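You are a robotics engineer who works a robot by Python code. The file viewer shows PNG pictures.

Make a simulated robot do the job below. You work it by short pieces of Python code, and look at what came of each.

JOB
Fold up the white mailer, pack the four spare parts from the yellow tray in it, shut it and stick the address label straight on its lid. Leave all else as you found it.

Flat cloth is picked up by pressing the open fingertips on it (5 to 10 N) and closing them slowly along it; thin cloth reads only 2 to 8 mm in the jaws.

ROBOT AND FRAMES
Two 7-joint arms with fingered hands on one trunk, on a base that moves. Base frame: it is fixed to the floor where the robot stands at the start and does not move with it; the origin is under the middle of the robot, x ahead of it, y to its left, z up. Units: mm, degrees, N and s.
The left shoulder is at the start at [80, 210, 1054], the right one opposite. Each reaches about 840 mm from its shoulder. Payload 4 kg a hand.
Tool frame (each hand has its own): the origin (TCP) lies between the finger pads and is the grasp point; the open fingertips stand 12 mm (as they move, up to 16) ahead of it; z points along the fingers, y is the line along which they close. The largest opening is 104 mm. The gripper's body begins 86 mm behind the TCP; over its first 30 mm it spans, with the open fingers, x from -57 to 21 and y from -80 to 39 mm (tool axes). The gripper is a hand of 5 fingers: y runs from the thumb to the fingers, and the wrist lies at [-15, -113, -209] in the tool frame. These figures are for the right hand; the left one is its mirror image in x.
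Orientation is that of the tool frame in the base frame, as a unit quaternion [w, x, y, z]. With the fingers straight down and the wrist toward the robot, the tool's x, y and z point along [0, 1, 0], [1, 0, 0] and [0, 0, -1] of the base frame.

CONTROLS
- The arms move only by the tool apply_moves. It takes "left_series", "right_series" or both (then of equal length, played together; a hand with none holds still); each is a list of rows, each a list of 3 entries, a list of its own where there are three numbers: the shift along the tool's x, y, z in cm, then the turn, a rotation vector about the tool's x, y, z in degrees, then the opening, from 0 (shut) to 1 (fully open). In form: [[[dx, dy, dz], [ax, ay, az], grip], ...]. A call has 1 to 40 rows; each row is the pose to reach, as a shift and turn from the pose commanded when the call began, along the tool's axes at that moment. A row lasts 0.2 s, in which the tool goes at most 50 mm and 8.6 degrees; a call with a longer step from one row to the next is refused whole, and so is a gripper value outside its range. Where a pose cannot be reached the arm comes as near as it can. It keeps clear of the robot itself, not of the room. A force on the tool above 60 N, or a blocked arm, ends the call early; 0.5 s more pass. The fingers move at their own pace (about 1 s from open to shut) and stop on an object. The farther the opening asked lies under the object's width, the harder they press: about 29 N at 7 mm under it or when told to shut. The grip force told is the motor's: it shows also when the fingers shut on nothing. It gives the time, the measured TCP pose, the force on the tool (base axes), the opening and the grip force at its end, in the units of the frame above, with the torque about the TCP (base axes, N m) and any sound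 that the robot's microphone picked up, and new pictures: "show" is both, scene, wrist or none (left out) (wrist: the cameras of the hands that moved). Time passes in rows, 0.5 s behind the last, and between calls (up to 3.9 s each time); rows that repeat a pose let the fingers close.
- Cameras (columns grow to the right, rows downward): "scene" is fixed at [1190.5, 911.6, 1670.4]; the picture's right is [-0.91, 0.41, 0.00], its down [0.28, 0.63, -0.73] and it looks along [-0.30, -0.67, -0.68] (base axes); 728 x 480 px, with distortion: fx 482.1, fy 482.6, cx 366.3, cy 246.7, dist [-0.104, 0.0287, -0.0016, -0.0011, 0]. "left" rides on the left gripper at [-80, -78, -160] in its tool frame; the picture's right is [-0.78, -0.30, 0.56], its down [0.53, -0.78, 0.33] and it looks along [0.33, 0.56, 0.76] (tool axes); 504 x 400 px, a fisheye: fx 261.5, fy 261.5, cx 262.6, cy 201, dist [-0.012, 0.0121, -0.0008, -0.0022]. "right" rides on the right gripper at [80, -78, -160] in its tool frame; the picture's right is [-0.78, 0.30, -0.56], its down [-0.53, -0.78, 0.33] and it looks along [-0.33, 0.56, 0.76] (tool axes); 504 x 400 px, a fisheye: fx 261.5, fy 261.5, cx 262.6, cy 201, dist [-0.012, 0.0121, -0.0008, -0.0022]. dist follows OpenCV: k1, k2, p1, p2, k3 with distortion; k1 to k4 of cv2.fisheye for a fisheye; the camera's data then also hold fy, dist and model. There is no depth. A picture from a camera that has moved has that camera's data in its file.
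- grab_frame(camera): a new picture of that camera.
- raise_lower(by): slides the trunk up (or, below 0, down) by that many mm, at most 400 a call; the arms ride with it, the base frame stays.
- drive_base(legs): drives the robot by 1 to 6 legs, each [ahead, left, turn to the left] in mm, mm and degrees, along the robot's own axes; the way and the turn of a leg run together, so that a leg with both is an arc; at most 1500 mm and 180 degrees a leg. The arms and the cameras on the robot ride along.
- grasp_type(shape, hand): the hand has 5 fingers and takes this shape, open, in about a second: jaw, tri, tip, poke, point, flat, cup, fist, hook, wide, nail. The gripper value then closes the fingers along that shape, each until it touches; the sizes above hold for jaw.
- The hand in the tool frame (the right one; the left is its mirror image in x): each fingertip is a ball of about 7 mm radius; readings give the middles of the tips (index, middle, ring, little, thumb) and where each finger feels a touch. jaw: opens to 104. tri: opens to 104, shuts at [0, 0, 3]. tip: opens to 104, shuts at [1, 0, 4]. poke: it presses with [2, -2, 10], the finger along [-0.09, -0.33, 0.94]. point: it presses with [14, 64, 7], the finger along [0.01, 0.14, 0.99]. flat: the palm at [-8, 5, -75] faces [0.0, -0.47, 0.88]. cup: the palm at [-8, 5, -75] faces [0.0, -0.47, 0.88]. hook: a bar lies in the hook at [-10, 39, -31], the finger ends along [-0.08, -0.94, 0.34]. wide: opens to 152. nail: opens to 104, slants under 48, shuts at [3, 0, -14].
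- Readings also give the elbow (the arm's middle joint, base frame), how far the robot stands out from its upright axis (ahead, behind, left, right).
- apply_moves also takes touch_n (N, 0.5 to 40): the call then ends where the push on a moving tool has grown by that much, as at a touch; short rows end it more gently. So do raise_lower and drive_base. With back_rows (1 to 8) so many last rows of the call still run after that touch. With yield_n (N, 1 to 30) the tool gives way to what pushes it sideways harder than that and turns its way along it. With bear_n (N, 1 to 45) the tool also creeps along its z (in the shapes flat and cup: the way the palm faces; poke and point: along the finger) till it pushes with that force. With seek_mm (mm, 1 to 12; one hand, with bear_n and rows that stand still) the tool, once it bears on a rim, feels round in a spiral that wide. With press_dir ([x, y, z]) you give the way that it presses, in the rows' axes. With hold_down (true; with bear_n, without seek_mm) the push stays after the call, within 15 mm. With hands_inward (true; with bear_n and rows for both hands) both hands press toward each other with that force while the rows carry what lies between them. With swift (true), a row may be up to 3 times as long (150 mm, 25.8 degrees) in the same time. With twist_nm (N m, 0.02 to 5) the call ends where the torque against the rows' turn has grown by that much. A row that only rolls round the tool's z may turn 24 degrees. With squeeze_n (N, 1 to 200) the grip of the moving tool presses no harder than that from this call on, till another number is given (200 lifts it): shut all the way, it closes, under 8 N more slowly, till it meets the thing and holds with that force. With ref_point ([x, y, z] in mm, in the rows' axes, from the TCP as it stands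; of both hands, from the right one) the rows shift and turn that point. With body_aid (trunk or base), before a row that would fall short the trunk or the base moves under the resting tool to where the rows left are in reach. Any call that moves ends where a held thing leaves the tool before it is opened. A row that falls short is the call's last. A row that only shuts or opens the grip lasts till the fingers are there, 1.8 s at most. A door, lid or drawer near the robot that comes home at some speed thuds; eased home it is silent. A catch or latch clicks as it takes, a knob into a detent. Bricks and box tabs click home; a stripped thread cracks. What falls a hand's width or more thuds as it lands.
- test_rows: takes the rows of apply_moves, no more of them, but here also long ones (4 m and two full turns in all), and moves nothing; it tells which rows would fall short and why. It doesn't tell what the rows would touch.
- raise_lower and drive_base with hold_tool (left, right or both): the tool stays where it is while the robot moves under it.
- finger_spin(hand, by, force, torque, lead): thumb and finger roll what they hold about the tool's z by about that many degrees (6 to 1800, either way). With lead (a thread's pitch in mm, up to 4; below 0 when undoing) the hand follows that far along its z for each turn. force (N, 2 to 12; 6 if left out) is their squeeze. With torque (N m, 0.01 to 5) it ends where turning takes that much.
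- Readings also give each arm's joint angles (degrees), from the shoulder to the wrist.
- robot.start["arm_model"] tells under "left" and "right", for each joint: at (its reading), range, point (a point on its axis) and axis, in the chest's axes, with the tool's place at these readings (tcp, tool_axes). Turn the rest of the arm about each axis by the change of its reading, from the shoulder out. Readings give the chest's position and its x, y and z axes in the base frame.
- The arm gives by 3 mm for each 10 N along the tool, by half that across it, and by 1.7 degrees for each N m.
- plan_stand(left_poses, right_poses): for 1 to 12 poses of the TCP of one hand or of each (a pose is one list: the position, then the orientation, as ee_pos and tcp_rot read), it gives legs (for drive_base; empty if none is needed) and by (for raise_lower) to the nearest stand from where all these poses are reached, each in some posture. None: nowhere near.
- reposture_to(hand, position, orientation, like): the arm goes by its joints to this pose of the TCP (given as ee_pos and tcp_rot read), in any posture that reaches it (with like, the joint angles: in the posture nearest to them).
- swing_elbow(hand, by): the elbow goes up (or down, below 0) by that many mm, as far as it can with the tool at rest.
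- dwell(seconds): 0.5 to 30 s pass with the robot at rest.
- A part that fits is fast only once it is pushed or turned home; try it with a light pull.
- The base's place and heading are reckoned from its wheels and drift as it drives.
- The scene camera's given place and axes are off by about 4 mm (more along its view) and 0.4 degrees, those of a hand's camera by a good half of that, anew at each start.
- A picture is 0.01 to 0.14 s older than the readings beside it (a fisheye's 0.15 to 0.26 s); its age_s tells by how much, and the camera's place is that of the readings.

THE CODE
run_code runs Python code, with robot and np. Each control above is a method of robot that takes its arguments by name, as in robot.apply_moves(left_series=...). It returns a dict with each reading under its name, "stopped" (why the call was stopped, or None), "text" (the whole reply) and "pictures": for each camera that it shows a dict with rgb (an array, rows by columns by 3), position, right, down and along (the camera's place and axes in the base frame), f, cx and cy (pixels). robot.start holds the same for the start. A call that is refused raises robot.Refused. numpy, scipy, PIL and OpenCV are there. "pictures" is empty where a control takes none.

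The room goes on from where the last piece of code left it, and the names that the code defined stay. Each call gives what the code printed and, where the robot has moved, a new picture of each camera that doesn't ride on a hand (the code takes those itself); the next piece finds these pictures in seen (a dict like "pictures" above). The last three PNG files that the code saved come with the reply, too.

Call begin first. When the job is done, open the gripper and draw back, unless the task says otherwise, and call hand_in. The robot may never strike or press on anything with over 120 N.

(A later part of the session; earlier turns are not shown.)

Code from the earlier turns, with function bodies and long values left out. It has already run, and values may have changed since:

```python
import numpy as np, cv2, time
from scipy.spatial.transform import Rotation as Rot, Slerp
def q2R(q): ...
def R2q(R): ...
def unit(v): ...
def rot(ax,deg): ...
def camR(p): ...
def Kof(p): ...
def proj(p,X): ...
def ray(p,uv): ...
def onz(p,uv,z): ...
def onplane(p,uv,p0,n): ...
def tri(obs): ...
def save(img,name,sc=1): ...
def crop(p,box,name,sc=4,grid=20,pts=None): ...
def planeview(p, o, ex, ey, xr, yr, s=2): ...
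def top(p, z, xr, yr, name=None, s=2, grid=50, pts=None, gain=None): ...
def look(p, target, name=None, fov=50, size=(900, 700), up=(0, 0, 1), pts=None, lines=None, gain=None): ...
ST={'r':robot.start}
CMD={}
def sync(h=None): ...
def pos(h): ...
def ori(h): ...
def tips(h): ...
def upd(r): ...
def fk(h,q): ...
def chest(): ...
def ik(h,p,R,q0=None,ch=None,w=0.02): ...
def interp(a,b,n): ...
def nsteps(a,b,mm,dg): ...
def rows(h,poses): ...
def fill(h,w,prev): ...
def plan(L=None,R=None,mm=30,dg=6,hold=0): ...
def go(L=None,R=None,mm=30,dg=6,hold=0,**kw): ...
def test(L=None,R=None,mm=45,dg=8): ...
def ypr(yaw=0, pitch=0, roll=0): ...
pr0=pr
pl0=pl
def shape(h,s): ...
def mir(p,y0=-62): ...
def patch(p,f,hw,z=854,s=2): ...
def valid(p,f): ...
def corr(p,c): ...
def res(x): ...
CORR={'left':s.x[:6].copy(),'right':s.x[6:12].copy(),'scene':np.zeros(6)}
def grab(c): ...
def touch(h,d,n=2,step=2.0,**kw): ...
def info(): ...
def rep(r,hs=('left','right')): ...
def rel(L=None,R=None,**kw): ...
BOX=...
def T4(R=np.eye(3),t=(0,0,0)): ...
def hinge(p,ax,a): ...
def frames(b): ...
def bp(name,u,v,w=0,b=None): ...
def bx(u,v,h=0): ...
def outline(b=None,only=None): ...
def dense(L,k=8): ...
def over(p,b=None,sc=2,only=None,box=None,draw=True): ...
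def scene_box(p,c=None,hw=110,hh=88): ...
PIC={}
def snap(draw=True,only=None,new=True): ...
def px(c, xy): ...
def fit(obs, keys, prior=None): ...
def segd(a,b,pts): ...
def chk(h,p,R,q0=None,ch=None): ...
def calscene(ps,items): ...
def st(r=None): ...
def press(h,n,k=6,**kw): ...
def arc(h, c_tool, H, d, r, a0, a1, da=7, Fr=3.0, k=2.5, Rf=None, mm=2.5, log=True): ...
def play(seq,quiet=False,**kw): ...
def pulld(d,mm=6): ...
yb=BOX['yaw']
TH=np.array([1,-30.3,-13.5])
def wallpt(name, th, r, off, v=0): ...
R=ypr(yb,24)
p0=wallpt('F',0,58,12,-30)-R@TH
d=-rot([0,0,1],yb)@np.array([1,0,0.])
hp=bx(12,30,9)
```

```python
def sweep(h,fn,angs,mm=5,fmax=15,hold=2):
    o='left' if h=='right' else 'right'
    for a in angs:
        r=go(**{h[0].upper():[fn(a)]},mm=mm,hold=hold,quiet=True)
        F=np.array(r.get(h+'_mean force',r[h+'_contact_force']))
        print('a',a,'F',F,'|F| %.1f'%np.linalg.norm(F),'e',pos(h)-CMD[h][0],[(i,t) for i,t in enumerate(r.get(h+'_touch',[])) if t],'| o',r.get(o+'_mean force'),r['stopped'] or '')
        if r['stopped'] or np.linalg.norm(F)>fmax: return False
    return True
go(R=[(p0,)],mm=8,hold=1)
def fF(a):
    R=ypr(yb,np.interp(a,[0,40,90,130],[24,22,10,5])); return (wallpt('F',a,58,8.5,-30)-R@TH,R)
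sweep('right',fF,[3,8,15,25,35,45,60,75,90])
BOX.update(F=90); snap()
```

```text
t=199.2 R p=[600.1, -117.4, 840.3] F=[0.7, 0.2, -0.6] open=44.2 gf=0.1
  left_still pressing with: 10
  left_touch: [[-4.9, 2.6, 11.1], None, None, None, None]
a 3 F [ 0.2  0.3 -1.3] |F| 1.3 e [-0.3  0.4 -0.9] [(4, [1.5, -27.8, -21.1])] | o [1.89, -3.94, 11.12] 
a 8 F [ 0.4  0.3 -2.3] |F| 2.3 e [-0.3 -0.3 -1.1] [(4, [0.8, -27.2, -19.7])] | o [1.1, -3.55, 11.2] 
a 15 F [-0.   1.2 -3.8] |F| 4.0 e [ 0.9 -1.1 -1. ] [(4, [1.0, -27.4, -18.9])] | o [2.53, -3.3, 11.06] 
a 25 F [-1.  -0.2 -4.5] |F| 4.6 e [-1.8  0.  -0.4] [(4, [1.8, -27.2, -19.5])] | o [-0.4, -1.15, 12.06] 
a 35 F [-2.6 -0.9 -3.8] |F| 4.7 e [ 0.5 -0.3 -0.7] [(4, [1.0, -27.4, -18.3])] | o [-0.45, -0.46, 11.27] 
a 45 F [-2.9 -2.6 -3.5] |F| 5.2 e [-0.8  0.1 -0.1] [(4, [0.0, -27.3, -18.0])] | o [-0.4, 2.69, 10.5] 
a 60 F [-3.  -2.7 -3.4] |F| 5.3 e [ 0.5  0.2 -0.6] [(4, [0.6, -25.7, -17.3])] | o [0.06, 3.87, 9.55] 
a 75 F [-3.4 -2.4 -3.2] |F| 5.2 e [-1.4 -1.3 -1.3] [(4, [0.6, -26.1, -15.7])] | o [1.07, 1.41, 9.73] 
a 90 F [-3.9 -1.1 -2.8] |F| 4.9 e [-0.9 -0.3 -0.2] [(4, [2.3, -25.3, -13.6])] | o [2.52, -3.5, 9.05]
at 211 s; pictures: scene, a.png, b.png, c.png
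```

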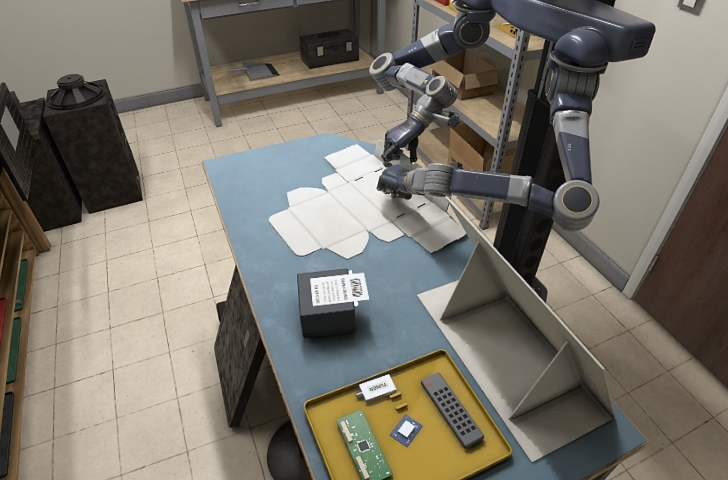

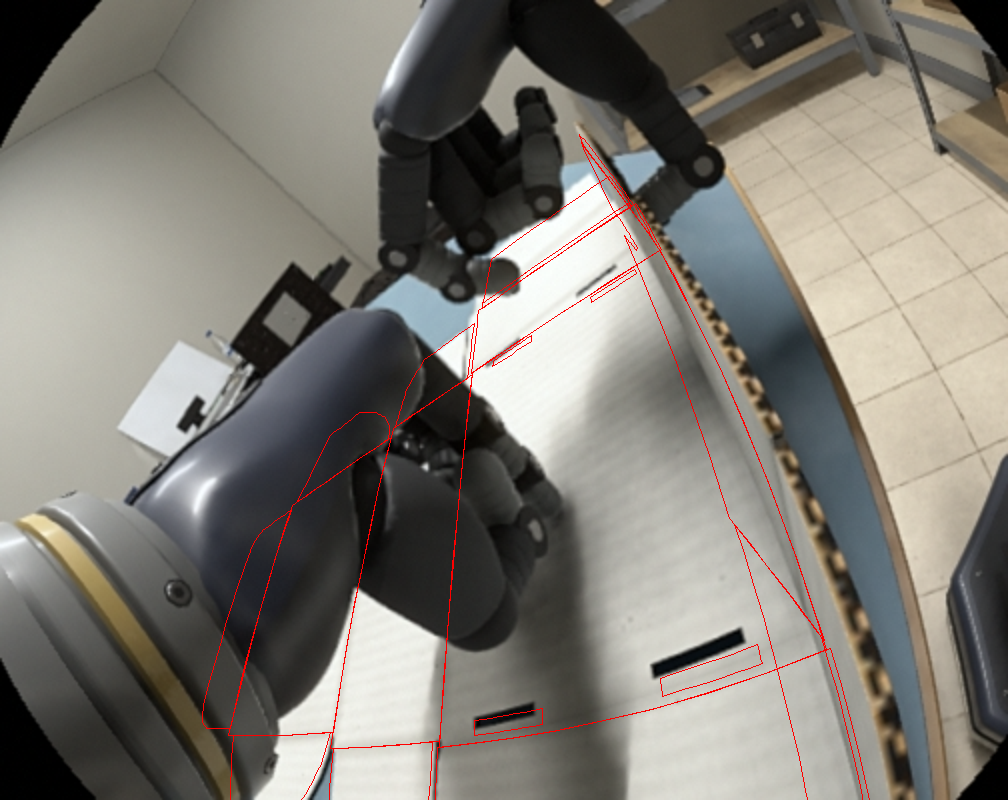

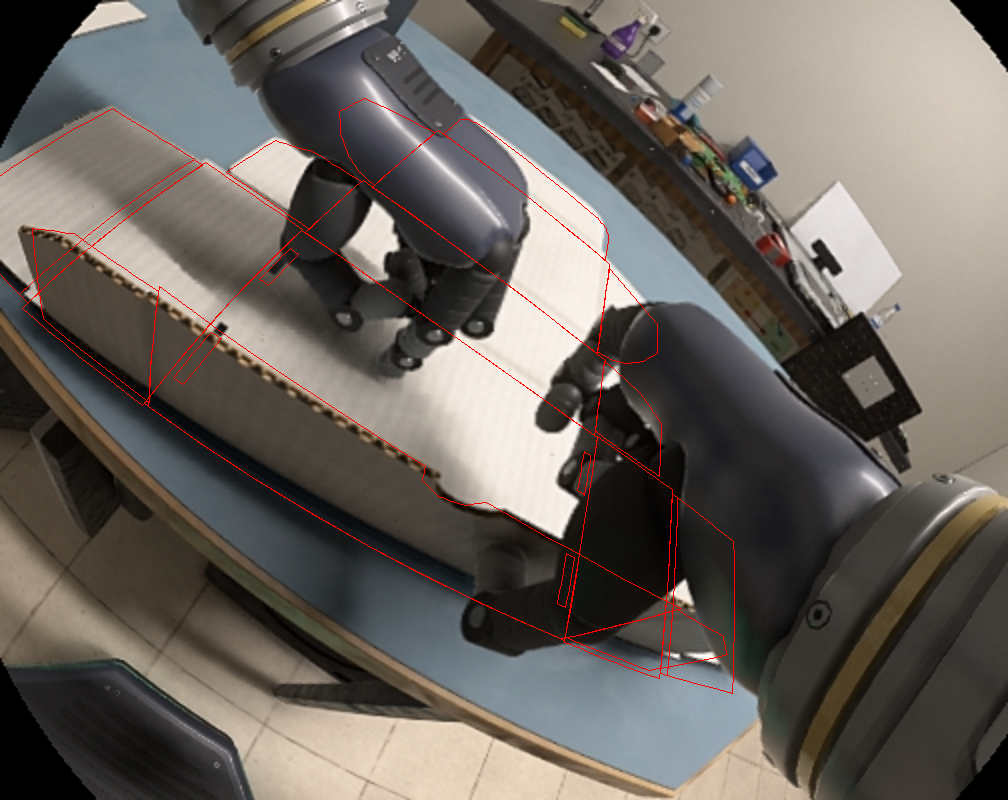

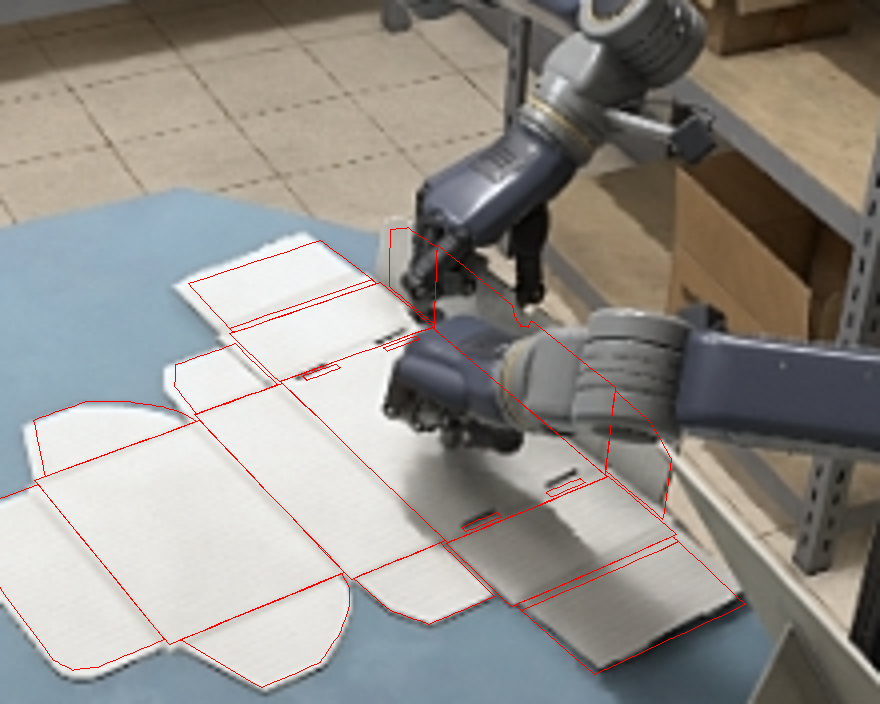

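```python
def fF(a,r=53):
    R=ypr(yb,np.interp(a,[0,40,90,130],[24,22,10,5])); return (wallpt('F',a,r,8.5,-30)-R@TH,R)
sweep('right',fF,[90,100,110,115])
snap(draw=False); PIC1=dict(PIC)
sweep('right',fF,[108,101,94,87,80,72])
snap()
```

```text
a 90 F [-2.9 -0.9  0.6] |F| 3.1 e [-1.3  0.7  0.2] [(4, [1.4, -24.7, -14.8])] | o [-0.54, 1.27, 9.74] 
a 100 F [-4.  -0.5  0.8] |F| 4.2 e [-1.9  0.6 -0. ] [(4, [2.0, -25.1, -14.0])] | o [-1.01, 1.06, 10.44] 
a 110 F [-3.3  0.   1.6] |F| 3.7 e [-1.3  1.1  0.6] [(4, [0.4, -25.5, -11.4])] | o [-1.17, 1.29, 10.24] 
a 115 F [-3.9 -0.2  1.9] |F| 4.3 e [-2.2  0.3  1.2] [(4, [-1.3, -25.9, -7.8])] | o [-0.16, -0.21, 10.23] 
a 108 F [-2.1 -0.8 -0.3] |F| 2.3 e [-1.2  0.5 -0.3] [(4, [0.8, -25.2, -13.1])] | o [-1.07, 0.18, 10.28] 
a 101 F [-1.1 -0.9 -0.6] |F| 1.5 e [-1.   0.7 -0.3] [(4, [0.1, -24.3, -13.3])] | o [-0.9, 0.93, 10.41] 
a 94 F [-1.1 -0.7 -0.2] |F| 1.3 e [-0.3  1.1  0.8] [(4, [1.2, -24.7, -13.6])] | o [-0.32, -0.26, 10.77] 
a 87 F [-0.7 -0.1 -0.1] |F| 0.7 e [-0.4  0.2 -0.3] [(4, [1.6, -24.1, -15.5])] | o [-0.46, 1.11, 8.93] 
a 80 F [-0.3 -0.2 -0.2] |F| 0.4 e [ 0.6 -0.1 -0.8] [(4, [3.0, -23.4, -15.7])] | o [-0.53, -0.3, 11.07] 
a 72 F [-0.1 -0.2 -0.1] |F| 0.2 e [-0.3 -0.3 -0.4] [] | o [-0.66, -0.67, 10.78]
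at 223 s; pictures: scene, a.png, b.png, c.png
```

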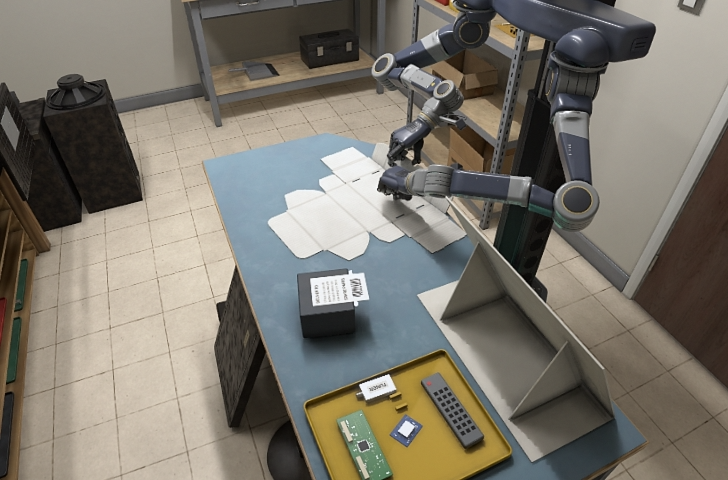

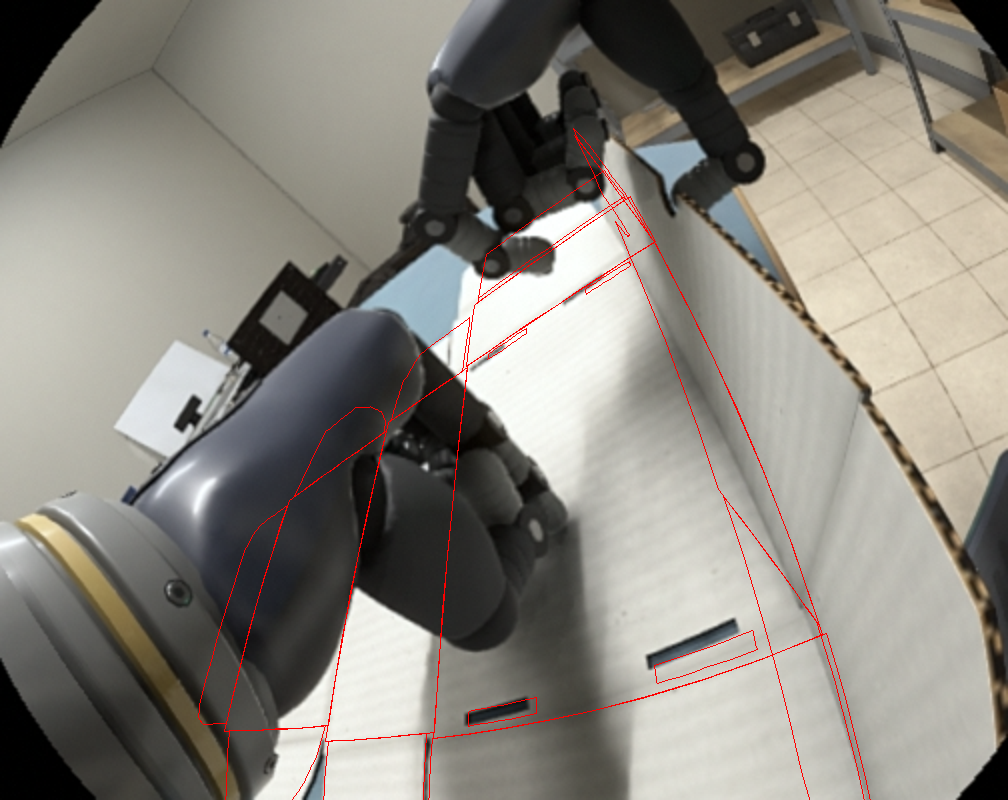

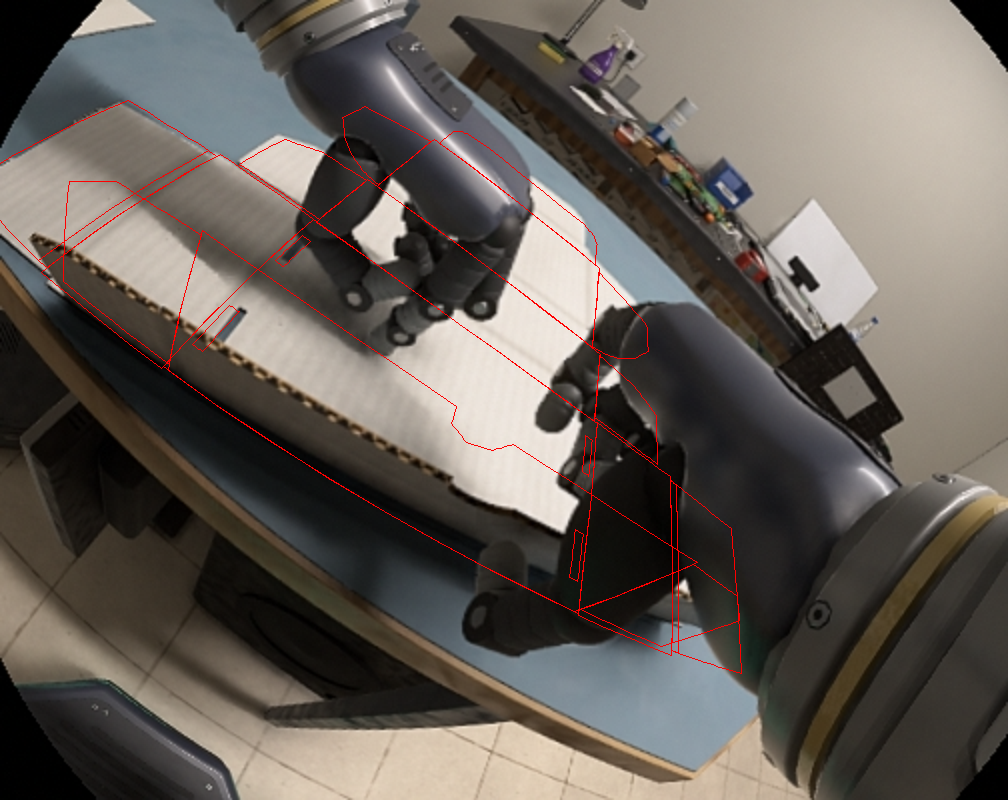

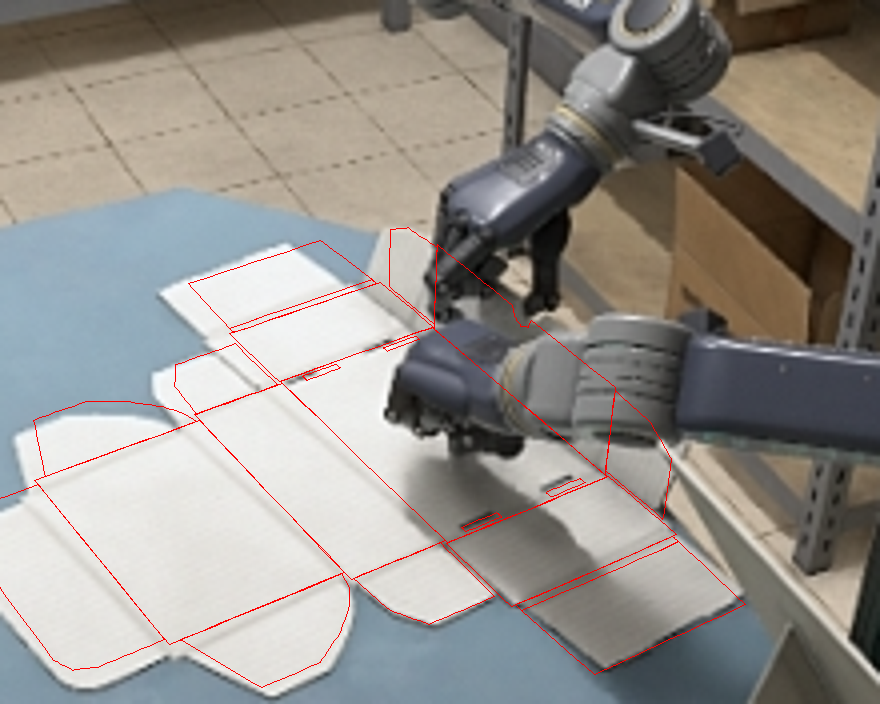

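```python
fit([('base',35,101.7,px('left',(499,710))),('base',-35,101.7,px('left',(692,643))),('base',-35,-101.7,px('left',(583,289))),
('base',35,-101.7,px('scene',(298,378))),('base',-35,-101.7,px('scene',(380,346))),('base',35,101.7,px('scene',(479,521))),('base',-35,101.7,px('scene',(560,485))),
('F',-139.5,105,px('left',(867,396))),('F',-139.5,11,px('right',(452,480))),('F',-139.5,-11,px('right',(516,512)))],['x','y','yaw','F'])
over(PIC1['left']).save('a.png'); over(PIC['left']).save('b.png'); over(PIC['right']).save('c.png')
```

```text
{'x': 693.4, 'y': -73.2, 'yaw': 11.7, 'F': 67.2} res [2.4 2.  1.6 1.8 0.8 0.6 0.4 4.  1.1 2.5]
at 223 s; pictures: a.png, b.png, c.png
```

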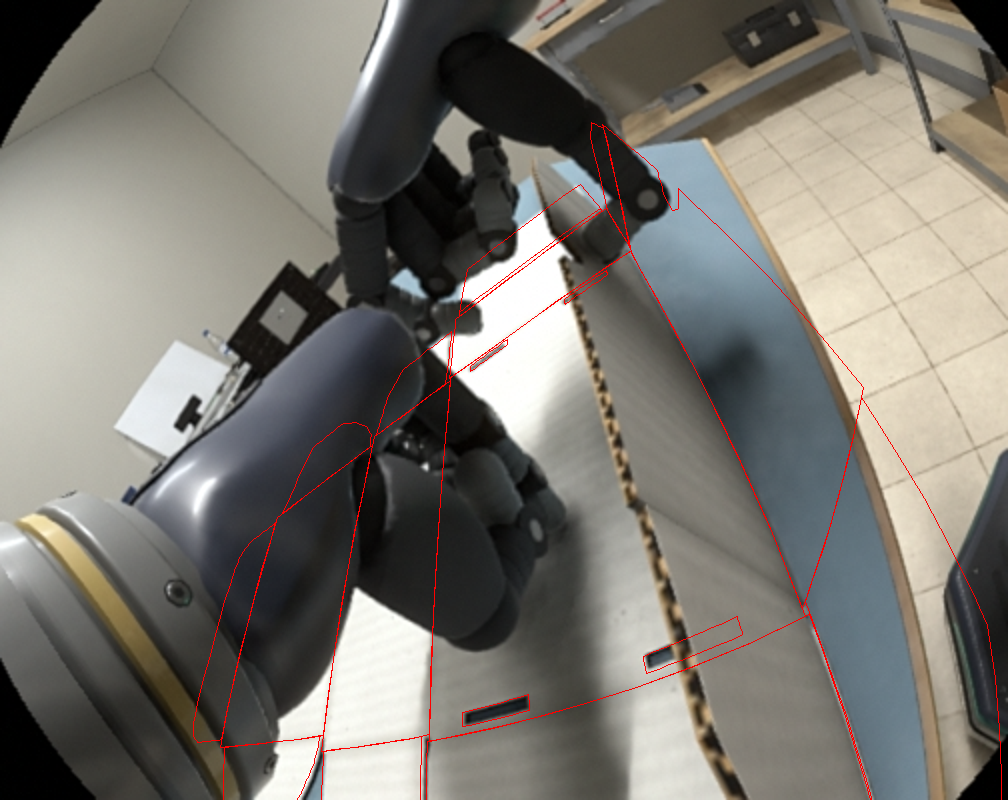

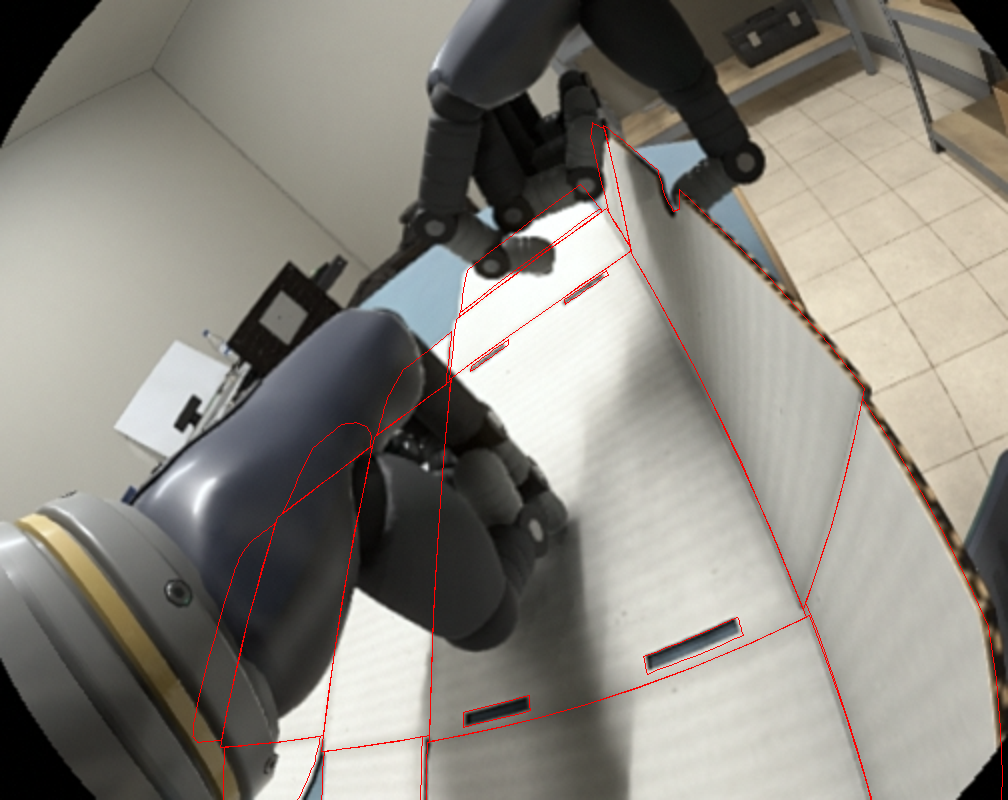

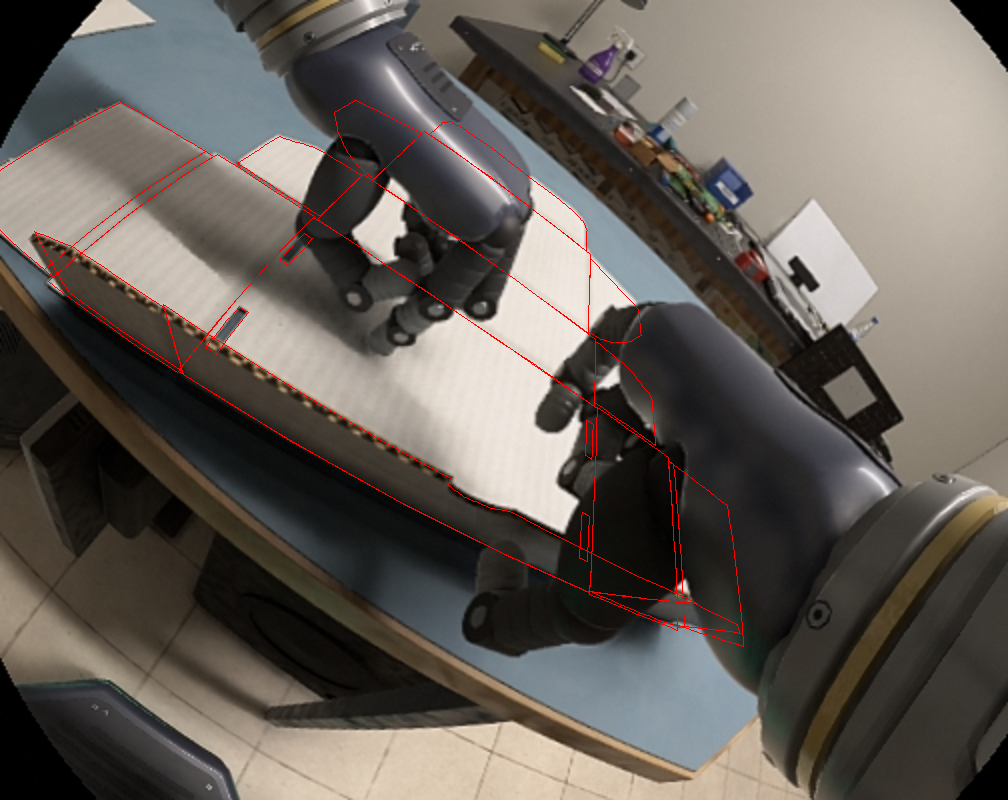

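```python
b0=dict(BOX); fit([('F',-139.5,105,(PIC1['left'],np.array((637,505))/2-.5))],['F']); BOX.update(b0)
yb=BOX['yaw']; d=-rot([0,0,1],yb)@np.array([1,0,0.])
def lift(h,dz=30,**kw):
    sync(h); return go(**{h[0].upper():[(CMD[h][0]+[0,0,dz],)]},quiet=True,mm=10,hold=1,**kw)
def hold(h,p,R,n=14,via=25):
    go(**{h[0].upper():[(np.array(p)+[0,0,via],R),(np.array(p)+[0,0,2],)]},mm=20,hold=1,quiet=True); return press(h,n,k=8,press_dir=list(R.T@[0,0,-1]))
lift('left')
go(R=[(CMD['right'][0]+[0,0,45],),(CMD['right'][0]+d*30+[0,0,60],None,1)],hold=2,quiet=True); shape('right','poke')
hold('left',bx(47,-20,9.5),ypr(yb-85,22),15)
PK=np.array([3,2,3.5])
def fF(a,r=57):
    R=ypr(yb,np.interp(a,[60,100,135],[35,22,12])); return (wallpt('F',a,r,9.5,-25)-R@PK,R)
p,R=fF(52); go(R=[(p+[0,0,40],R),(p,R)],hold=1,quiet=True)
sweep('right',fF,[70,90,105,115,125,130])
BOX.update(F=128); snap()
```

```text
{'F': 98.1} res [3.5]
t=231.6 L p=[742.5, -83.8, 862.3] F=[-1.04, 0.93, 12.77]m open=0.0 gf=0.0
  left_still pressing with: 15
  left_touch: [[-4.7, 3.3, 11.4], None, None, None, None]
a 70 F [0.5 0.1 0.1] |F| 0.5 e [-1.2  0.1 -0. ] [] | o [1.21, -2.8, 15.83] 
a 90 F [-1.5  0.2 -0.8] |F| 1.7 e [-2.1 -1.3 -0.1] [(0, [4.6, 8.2, 4.5])] | o [1.99, -4.37, 15.36] 
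a 105 F [-2.3 -1.1 -0.5] |F| 2.6 e [-3.  -0.5 -0.1] [(0, [5.8, 8.7, 3.4])] | o [1.1, -3.72, 15.35] 
a 115 F [-2.4  0.1  0.9] |F| 2.6 e [-2.8 -0.7  0.4] [(0, [4.7, 5.6, 11.3])] | o [-0.08, -4.37, 15.21] 
a 125 F [-2.7 -1.4  2. ] |F| 3.6 e [-2.7 -2.5  1.4] [(0, [5.0, 4.1, 10.5])] | o [-0.54, -3.22, 15.65] 
a 130 F [-3.8 -1.1  1.3] |F| 4.2 e [-2.1 -1.   0.3] [(0, [4.7, 2.1, 10.0])] | o [-1.0, -3.55, 15.75]
at 242 s; pictures: scene, a.png, b.png, c.png
```

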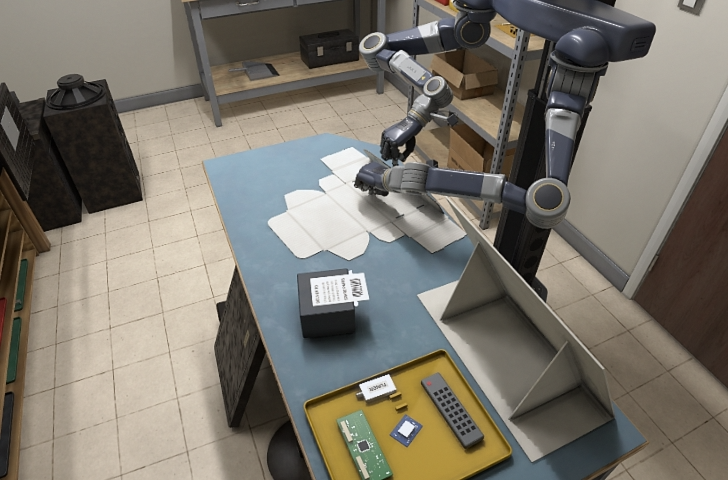

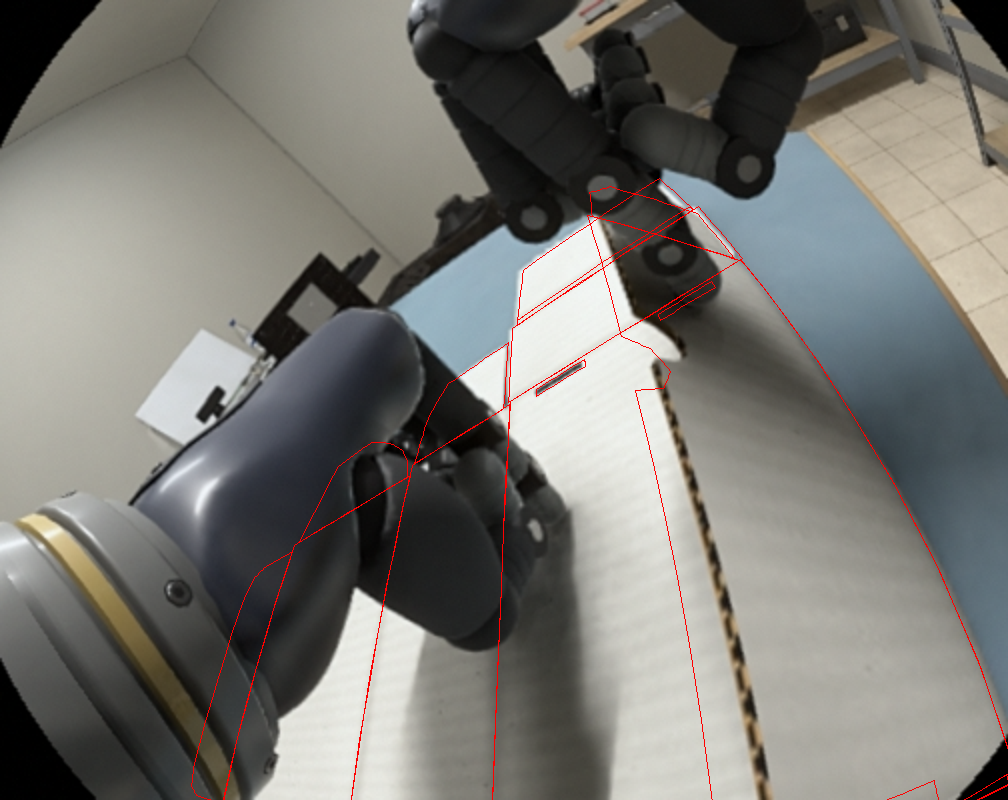

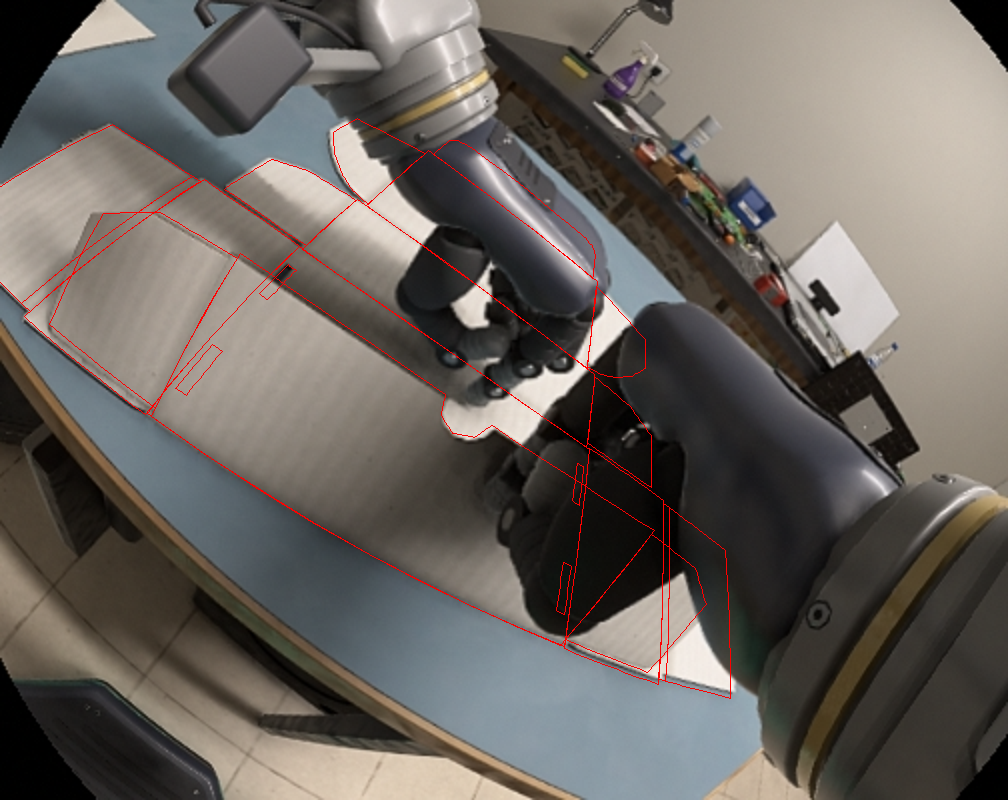

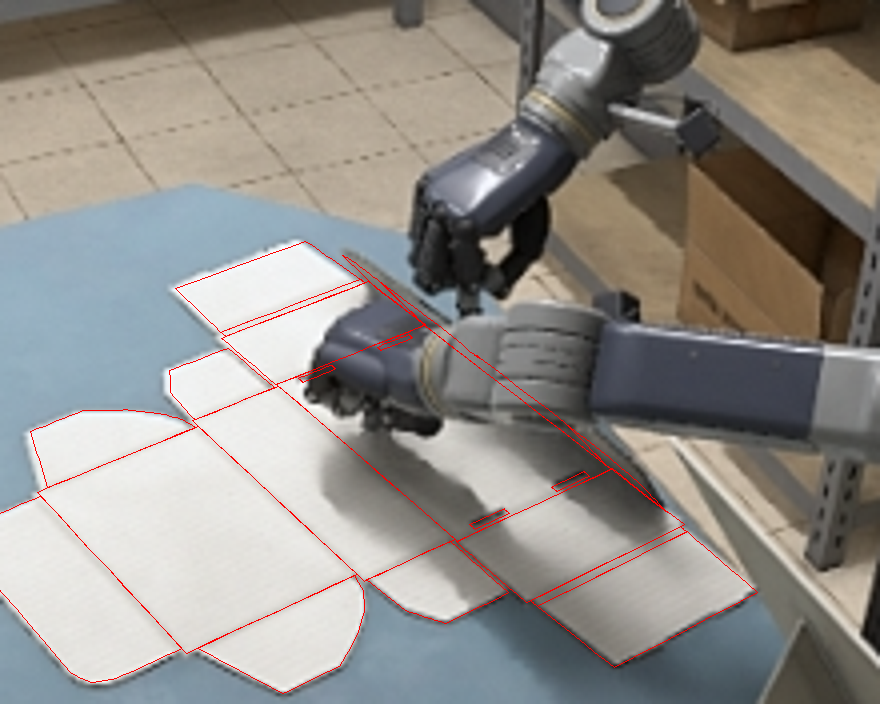

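```python
fit([('F',-139.5,11,px('left',(657,366))),('F',-139.5,-11,px('left',(637,316)))],['F'])
p,R=fF(80); go(R=[fF(115),fF(100),(p,R),(p+d*10+[0,0,40],)],mm=8,hold=2)
BOX.update(F=88); snap()
```

```text
{'F': 122.2} res [3.9 2.8]
t=245.8 R p=[603.3, -121.3, 950.4] F=[-0.15, 0.09, 0.2]m open=0.2 gf=0.1
  left_still pressing with: 15
  left_touch: [[-5.8, -1.5, 8.7], None, None, None, None]
at 246 s; pictures: scene, a.png, b.png, c.png
```

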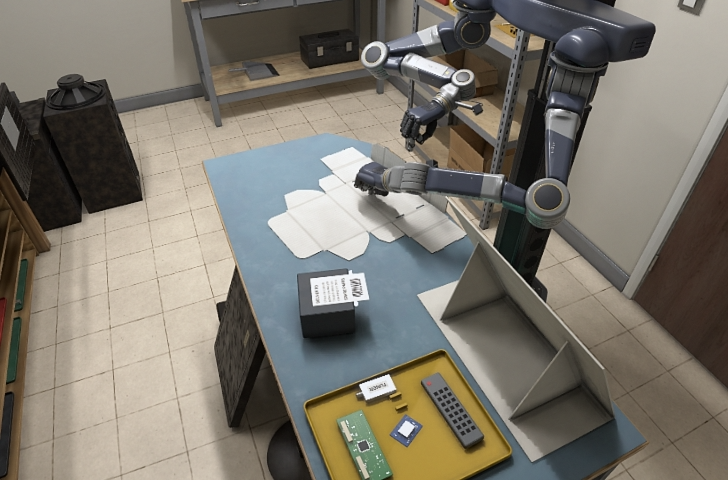

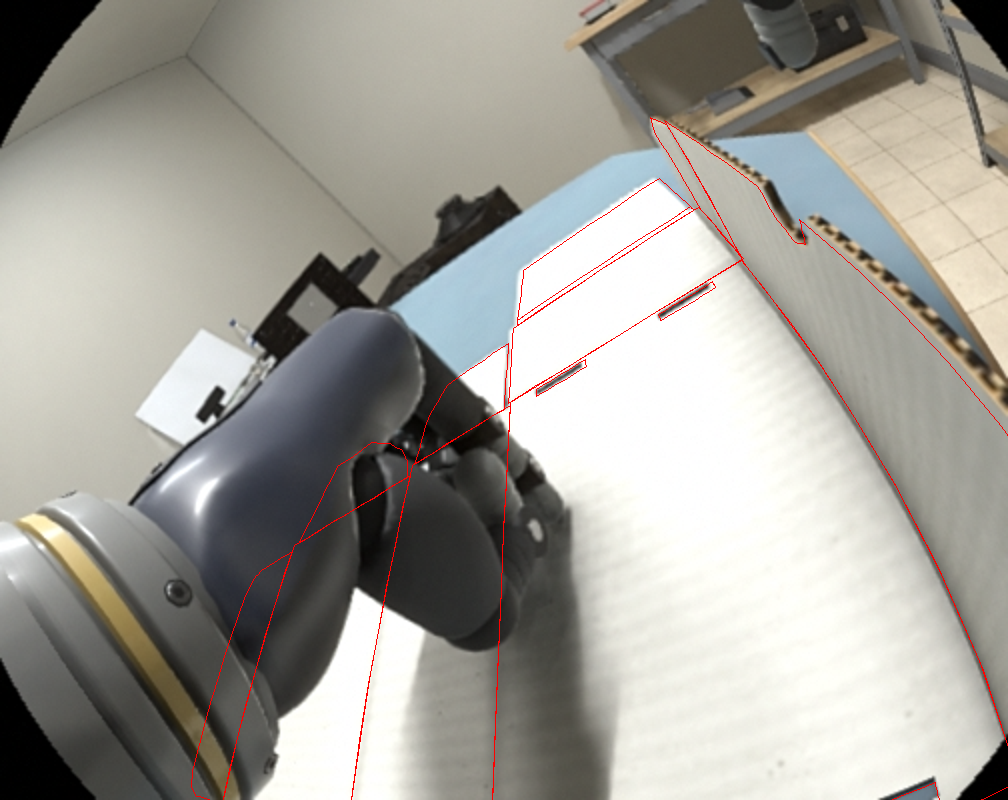

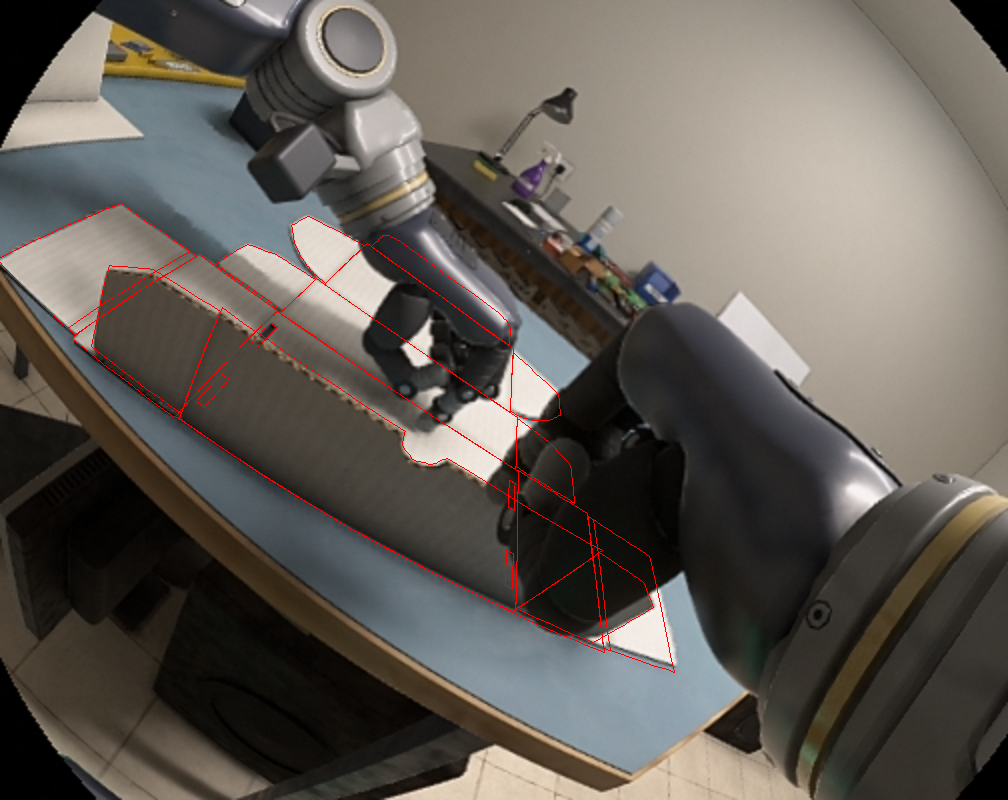

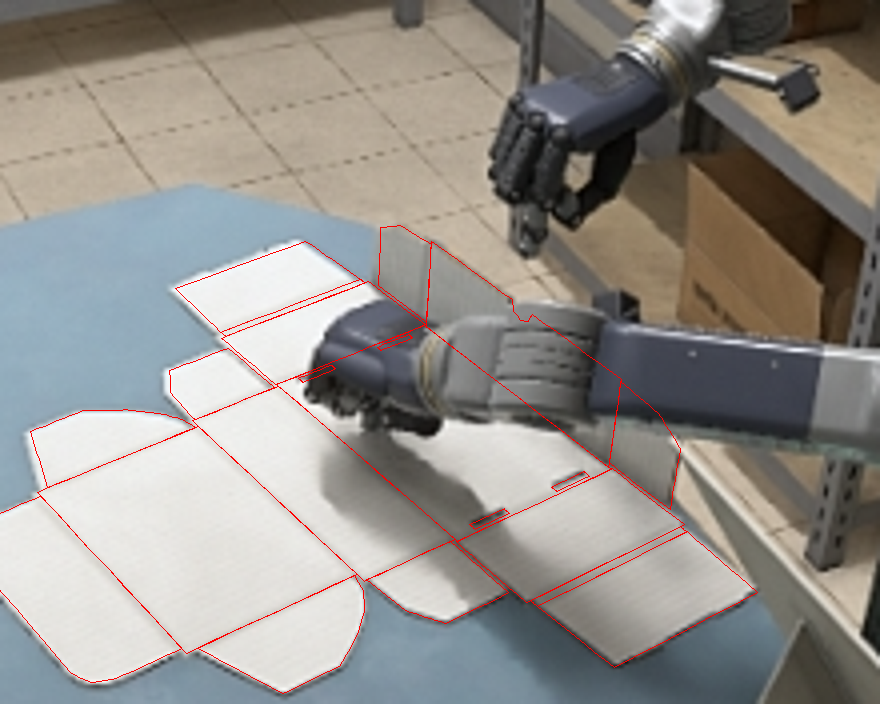

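```python
BOX.update(F=87)
lift('left',60)
go(R=[([640,-330,990],ypr(10,15))],L=[([700,-40,990],ypr(-30,8))],quiet=True)
go(L=[(None,None,1)],hold=1,quiet=True); shape('left','jaw')
g0=bp('F',-66.5-52,25,-1.3); print(g0)
go(L=[(g0+[0,0,70],ypr(yb,3),.4),(g0,)],mm=15,hold=2); info()
snap()
```

```text
!! short left [ 27.2 -28.7 -48.5]
!! short right [-25.7 142.6 -27.4]
[619.3 -63.  904.6]
t=255.0 L p=[620.3, -61.3, 904.6] F=[-0.07, -0.25, 0.06]m open=39.8 gf=0.0
left elbow [623.3, 192.2, 1164.4] q [6.8, 82.0, -107.5, 116.7, 41.9, -101.4, 124.4] tips [[649.3, -61.2, 901.5], [592.1, -67.1, 899.7]]
right elbow [503.8, -522.2, 1158.4] q [51.7, 79.5, -129.9, 145.1, -11.1, -84.5, 100.8] tips [[614.7, -183.5, 958.9], [593.2, -184.9, 997.7]]
at 255 s; pictures: scene, a.png, b.png, c.png
```

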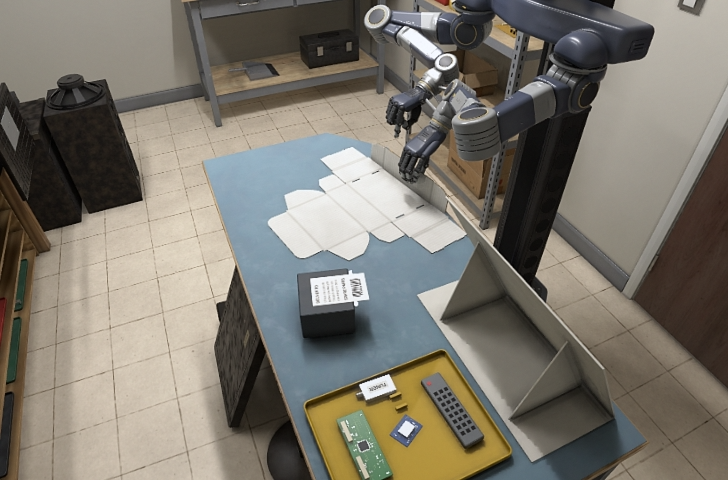

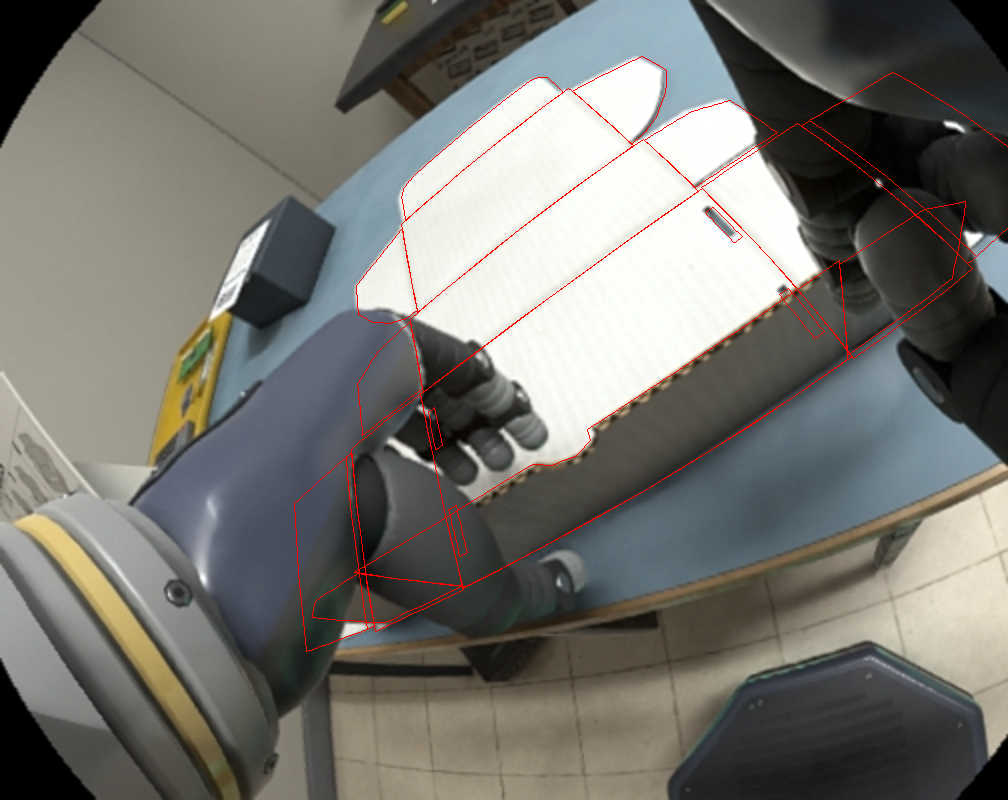

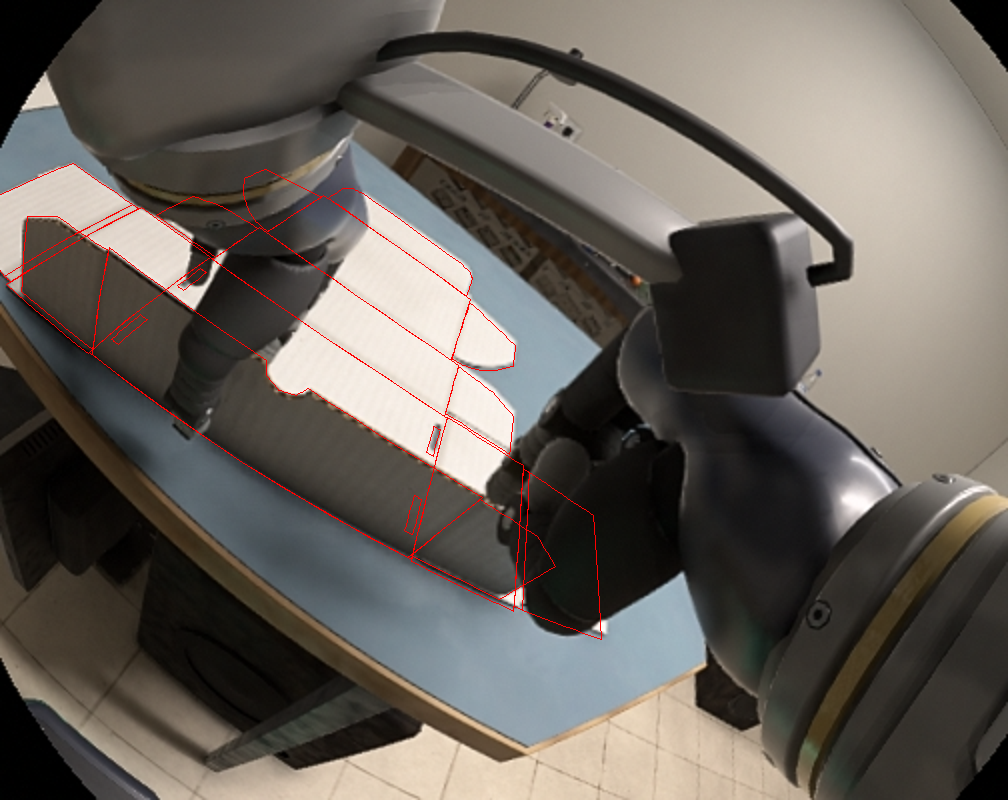

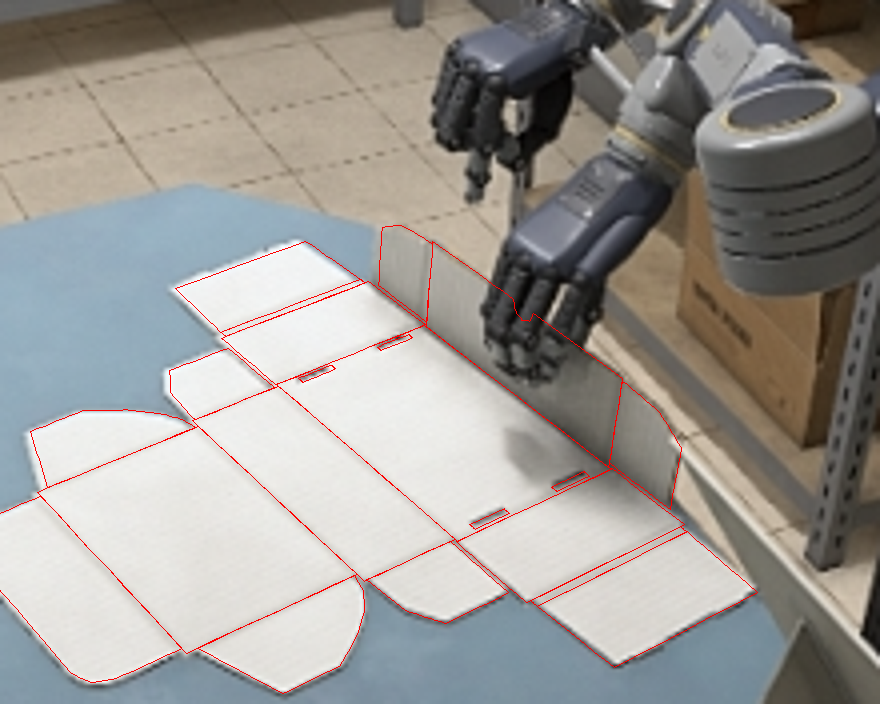

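```python
class Short(Exception): pass
def play(seq,quiet=False,**kw):
    n=len(next(iter(seq.values()))); i=0
    while i<n:
        part={h:s[i:i+40] for h,s in seq.items()}
        r=upd(robot.apply_moves(**{h+'_series':rows(h,s) for h,s in part.items()},**kw))
        for h,s in part.items(): CMD[h]=list(s[-1])
        bad=r.get('stopped') or any(k in kw for k in('bear_n','yield_n')); short=False
        for h in part:
            e=pos(h)-CMD[h][0]; dr=Rot.from_matrix(CMD[h][1].T@ori(h)).as_rotvec()
            F=np.linalg.norm(r.get(h+'_mean force',r[h+'_contact_force']))
            if bad or np.linalg.norm(e)>12 or np.degrees(np.linalg.norm(dr))>6:
                if not bad: print('!! short',h,e,np.degrees(dr)); short=True
                sync(h)
            elif F<1.3 and not any(r.get(h+'_touch',[])):
                g=1 if np.linalg.norm(e)>3.5 else .25; CMD[h][0]=CMD[h][0]+g*e
                g=1 if np.degrees(np.linalg.norm(dr))>1.2 else .25; CMD[h][1]=CMD[h][1]@Rot.from_rotvec(g*dr).as_matrix()
        if r.get('stopped'):
            for h in('left','right'):
                if h not in part and np.linalg.norm(pos(h)-CMD[h][0])>1.5: sync(h)
        if short or (r.get('stopped') and not any(k in kw for k in('touch_n','twist_nm'))):
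            rep(r); info(); raise Short(str(r.get('stopped')))
        if r.get('stopped'): break
        i+=40
    if not quiet: rep(r,list(seq))
    return r
sync('right')
go(R=[([660,-260,975],ypr(10,15)),([720,-450,1020],ypr(15,15))],hold=1); info()
go(L=[(None,None,0)],hold=4,squeeze_n=15)
print(ST['r']['left_fingertips'])
```

```text
t=259.6 R p=[719.2, -449.8, 1019.3] F=[0.3, 0.2, -0.1] open=0.2 gf=0.1
left elbow [624.5, 192.1, 1164.8] q [6.8, 81.7, -108.1, 116.5, 41.3, -101.1, 124.6] tips [[649.2, -61.4, 901.5], [592.0, -67.3, 899.7]]
right elbow [295.8, -542.0, 1057.4] q [93.7, 62.0, -70.3, 107.7, 76.6, -63.8, -11.4] tips [[720.2, -446.1, 1016.5], [704.8, -447.3, 1058.0]]
t=261.9 L p=[620.2, -61.8, 904.6] F=[0.13, -0.15, -0.04]m open=0.1 gf=14.2
  left_touch: [[-4.7, -1.6, 5.7], [10.5, -2.1, 4.7], [28.4, -2.4, 1.1], None, [0.0, -4.7, 2.2]]
[[-4.3, 2.5, 3.8], [9.9, 3.6, 3.5], [28.6, 2.8, 0.6], [43.5, 1.6, -11.7], [-0.3, -9.8, 3.4]]
at 262 s; pictures: scene
```

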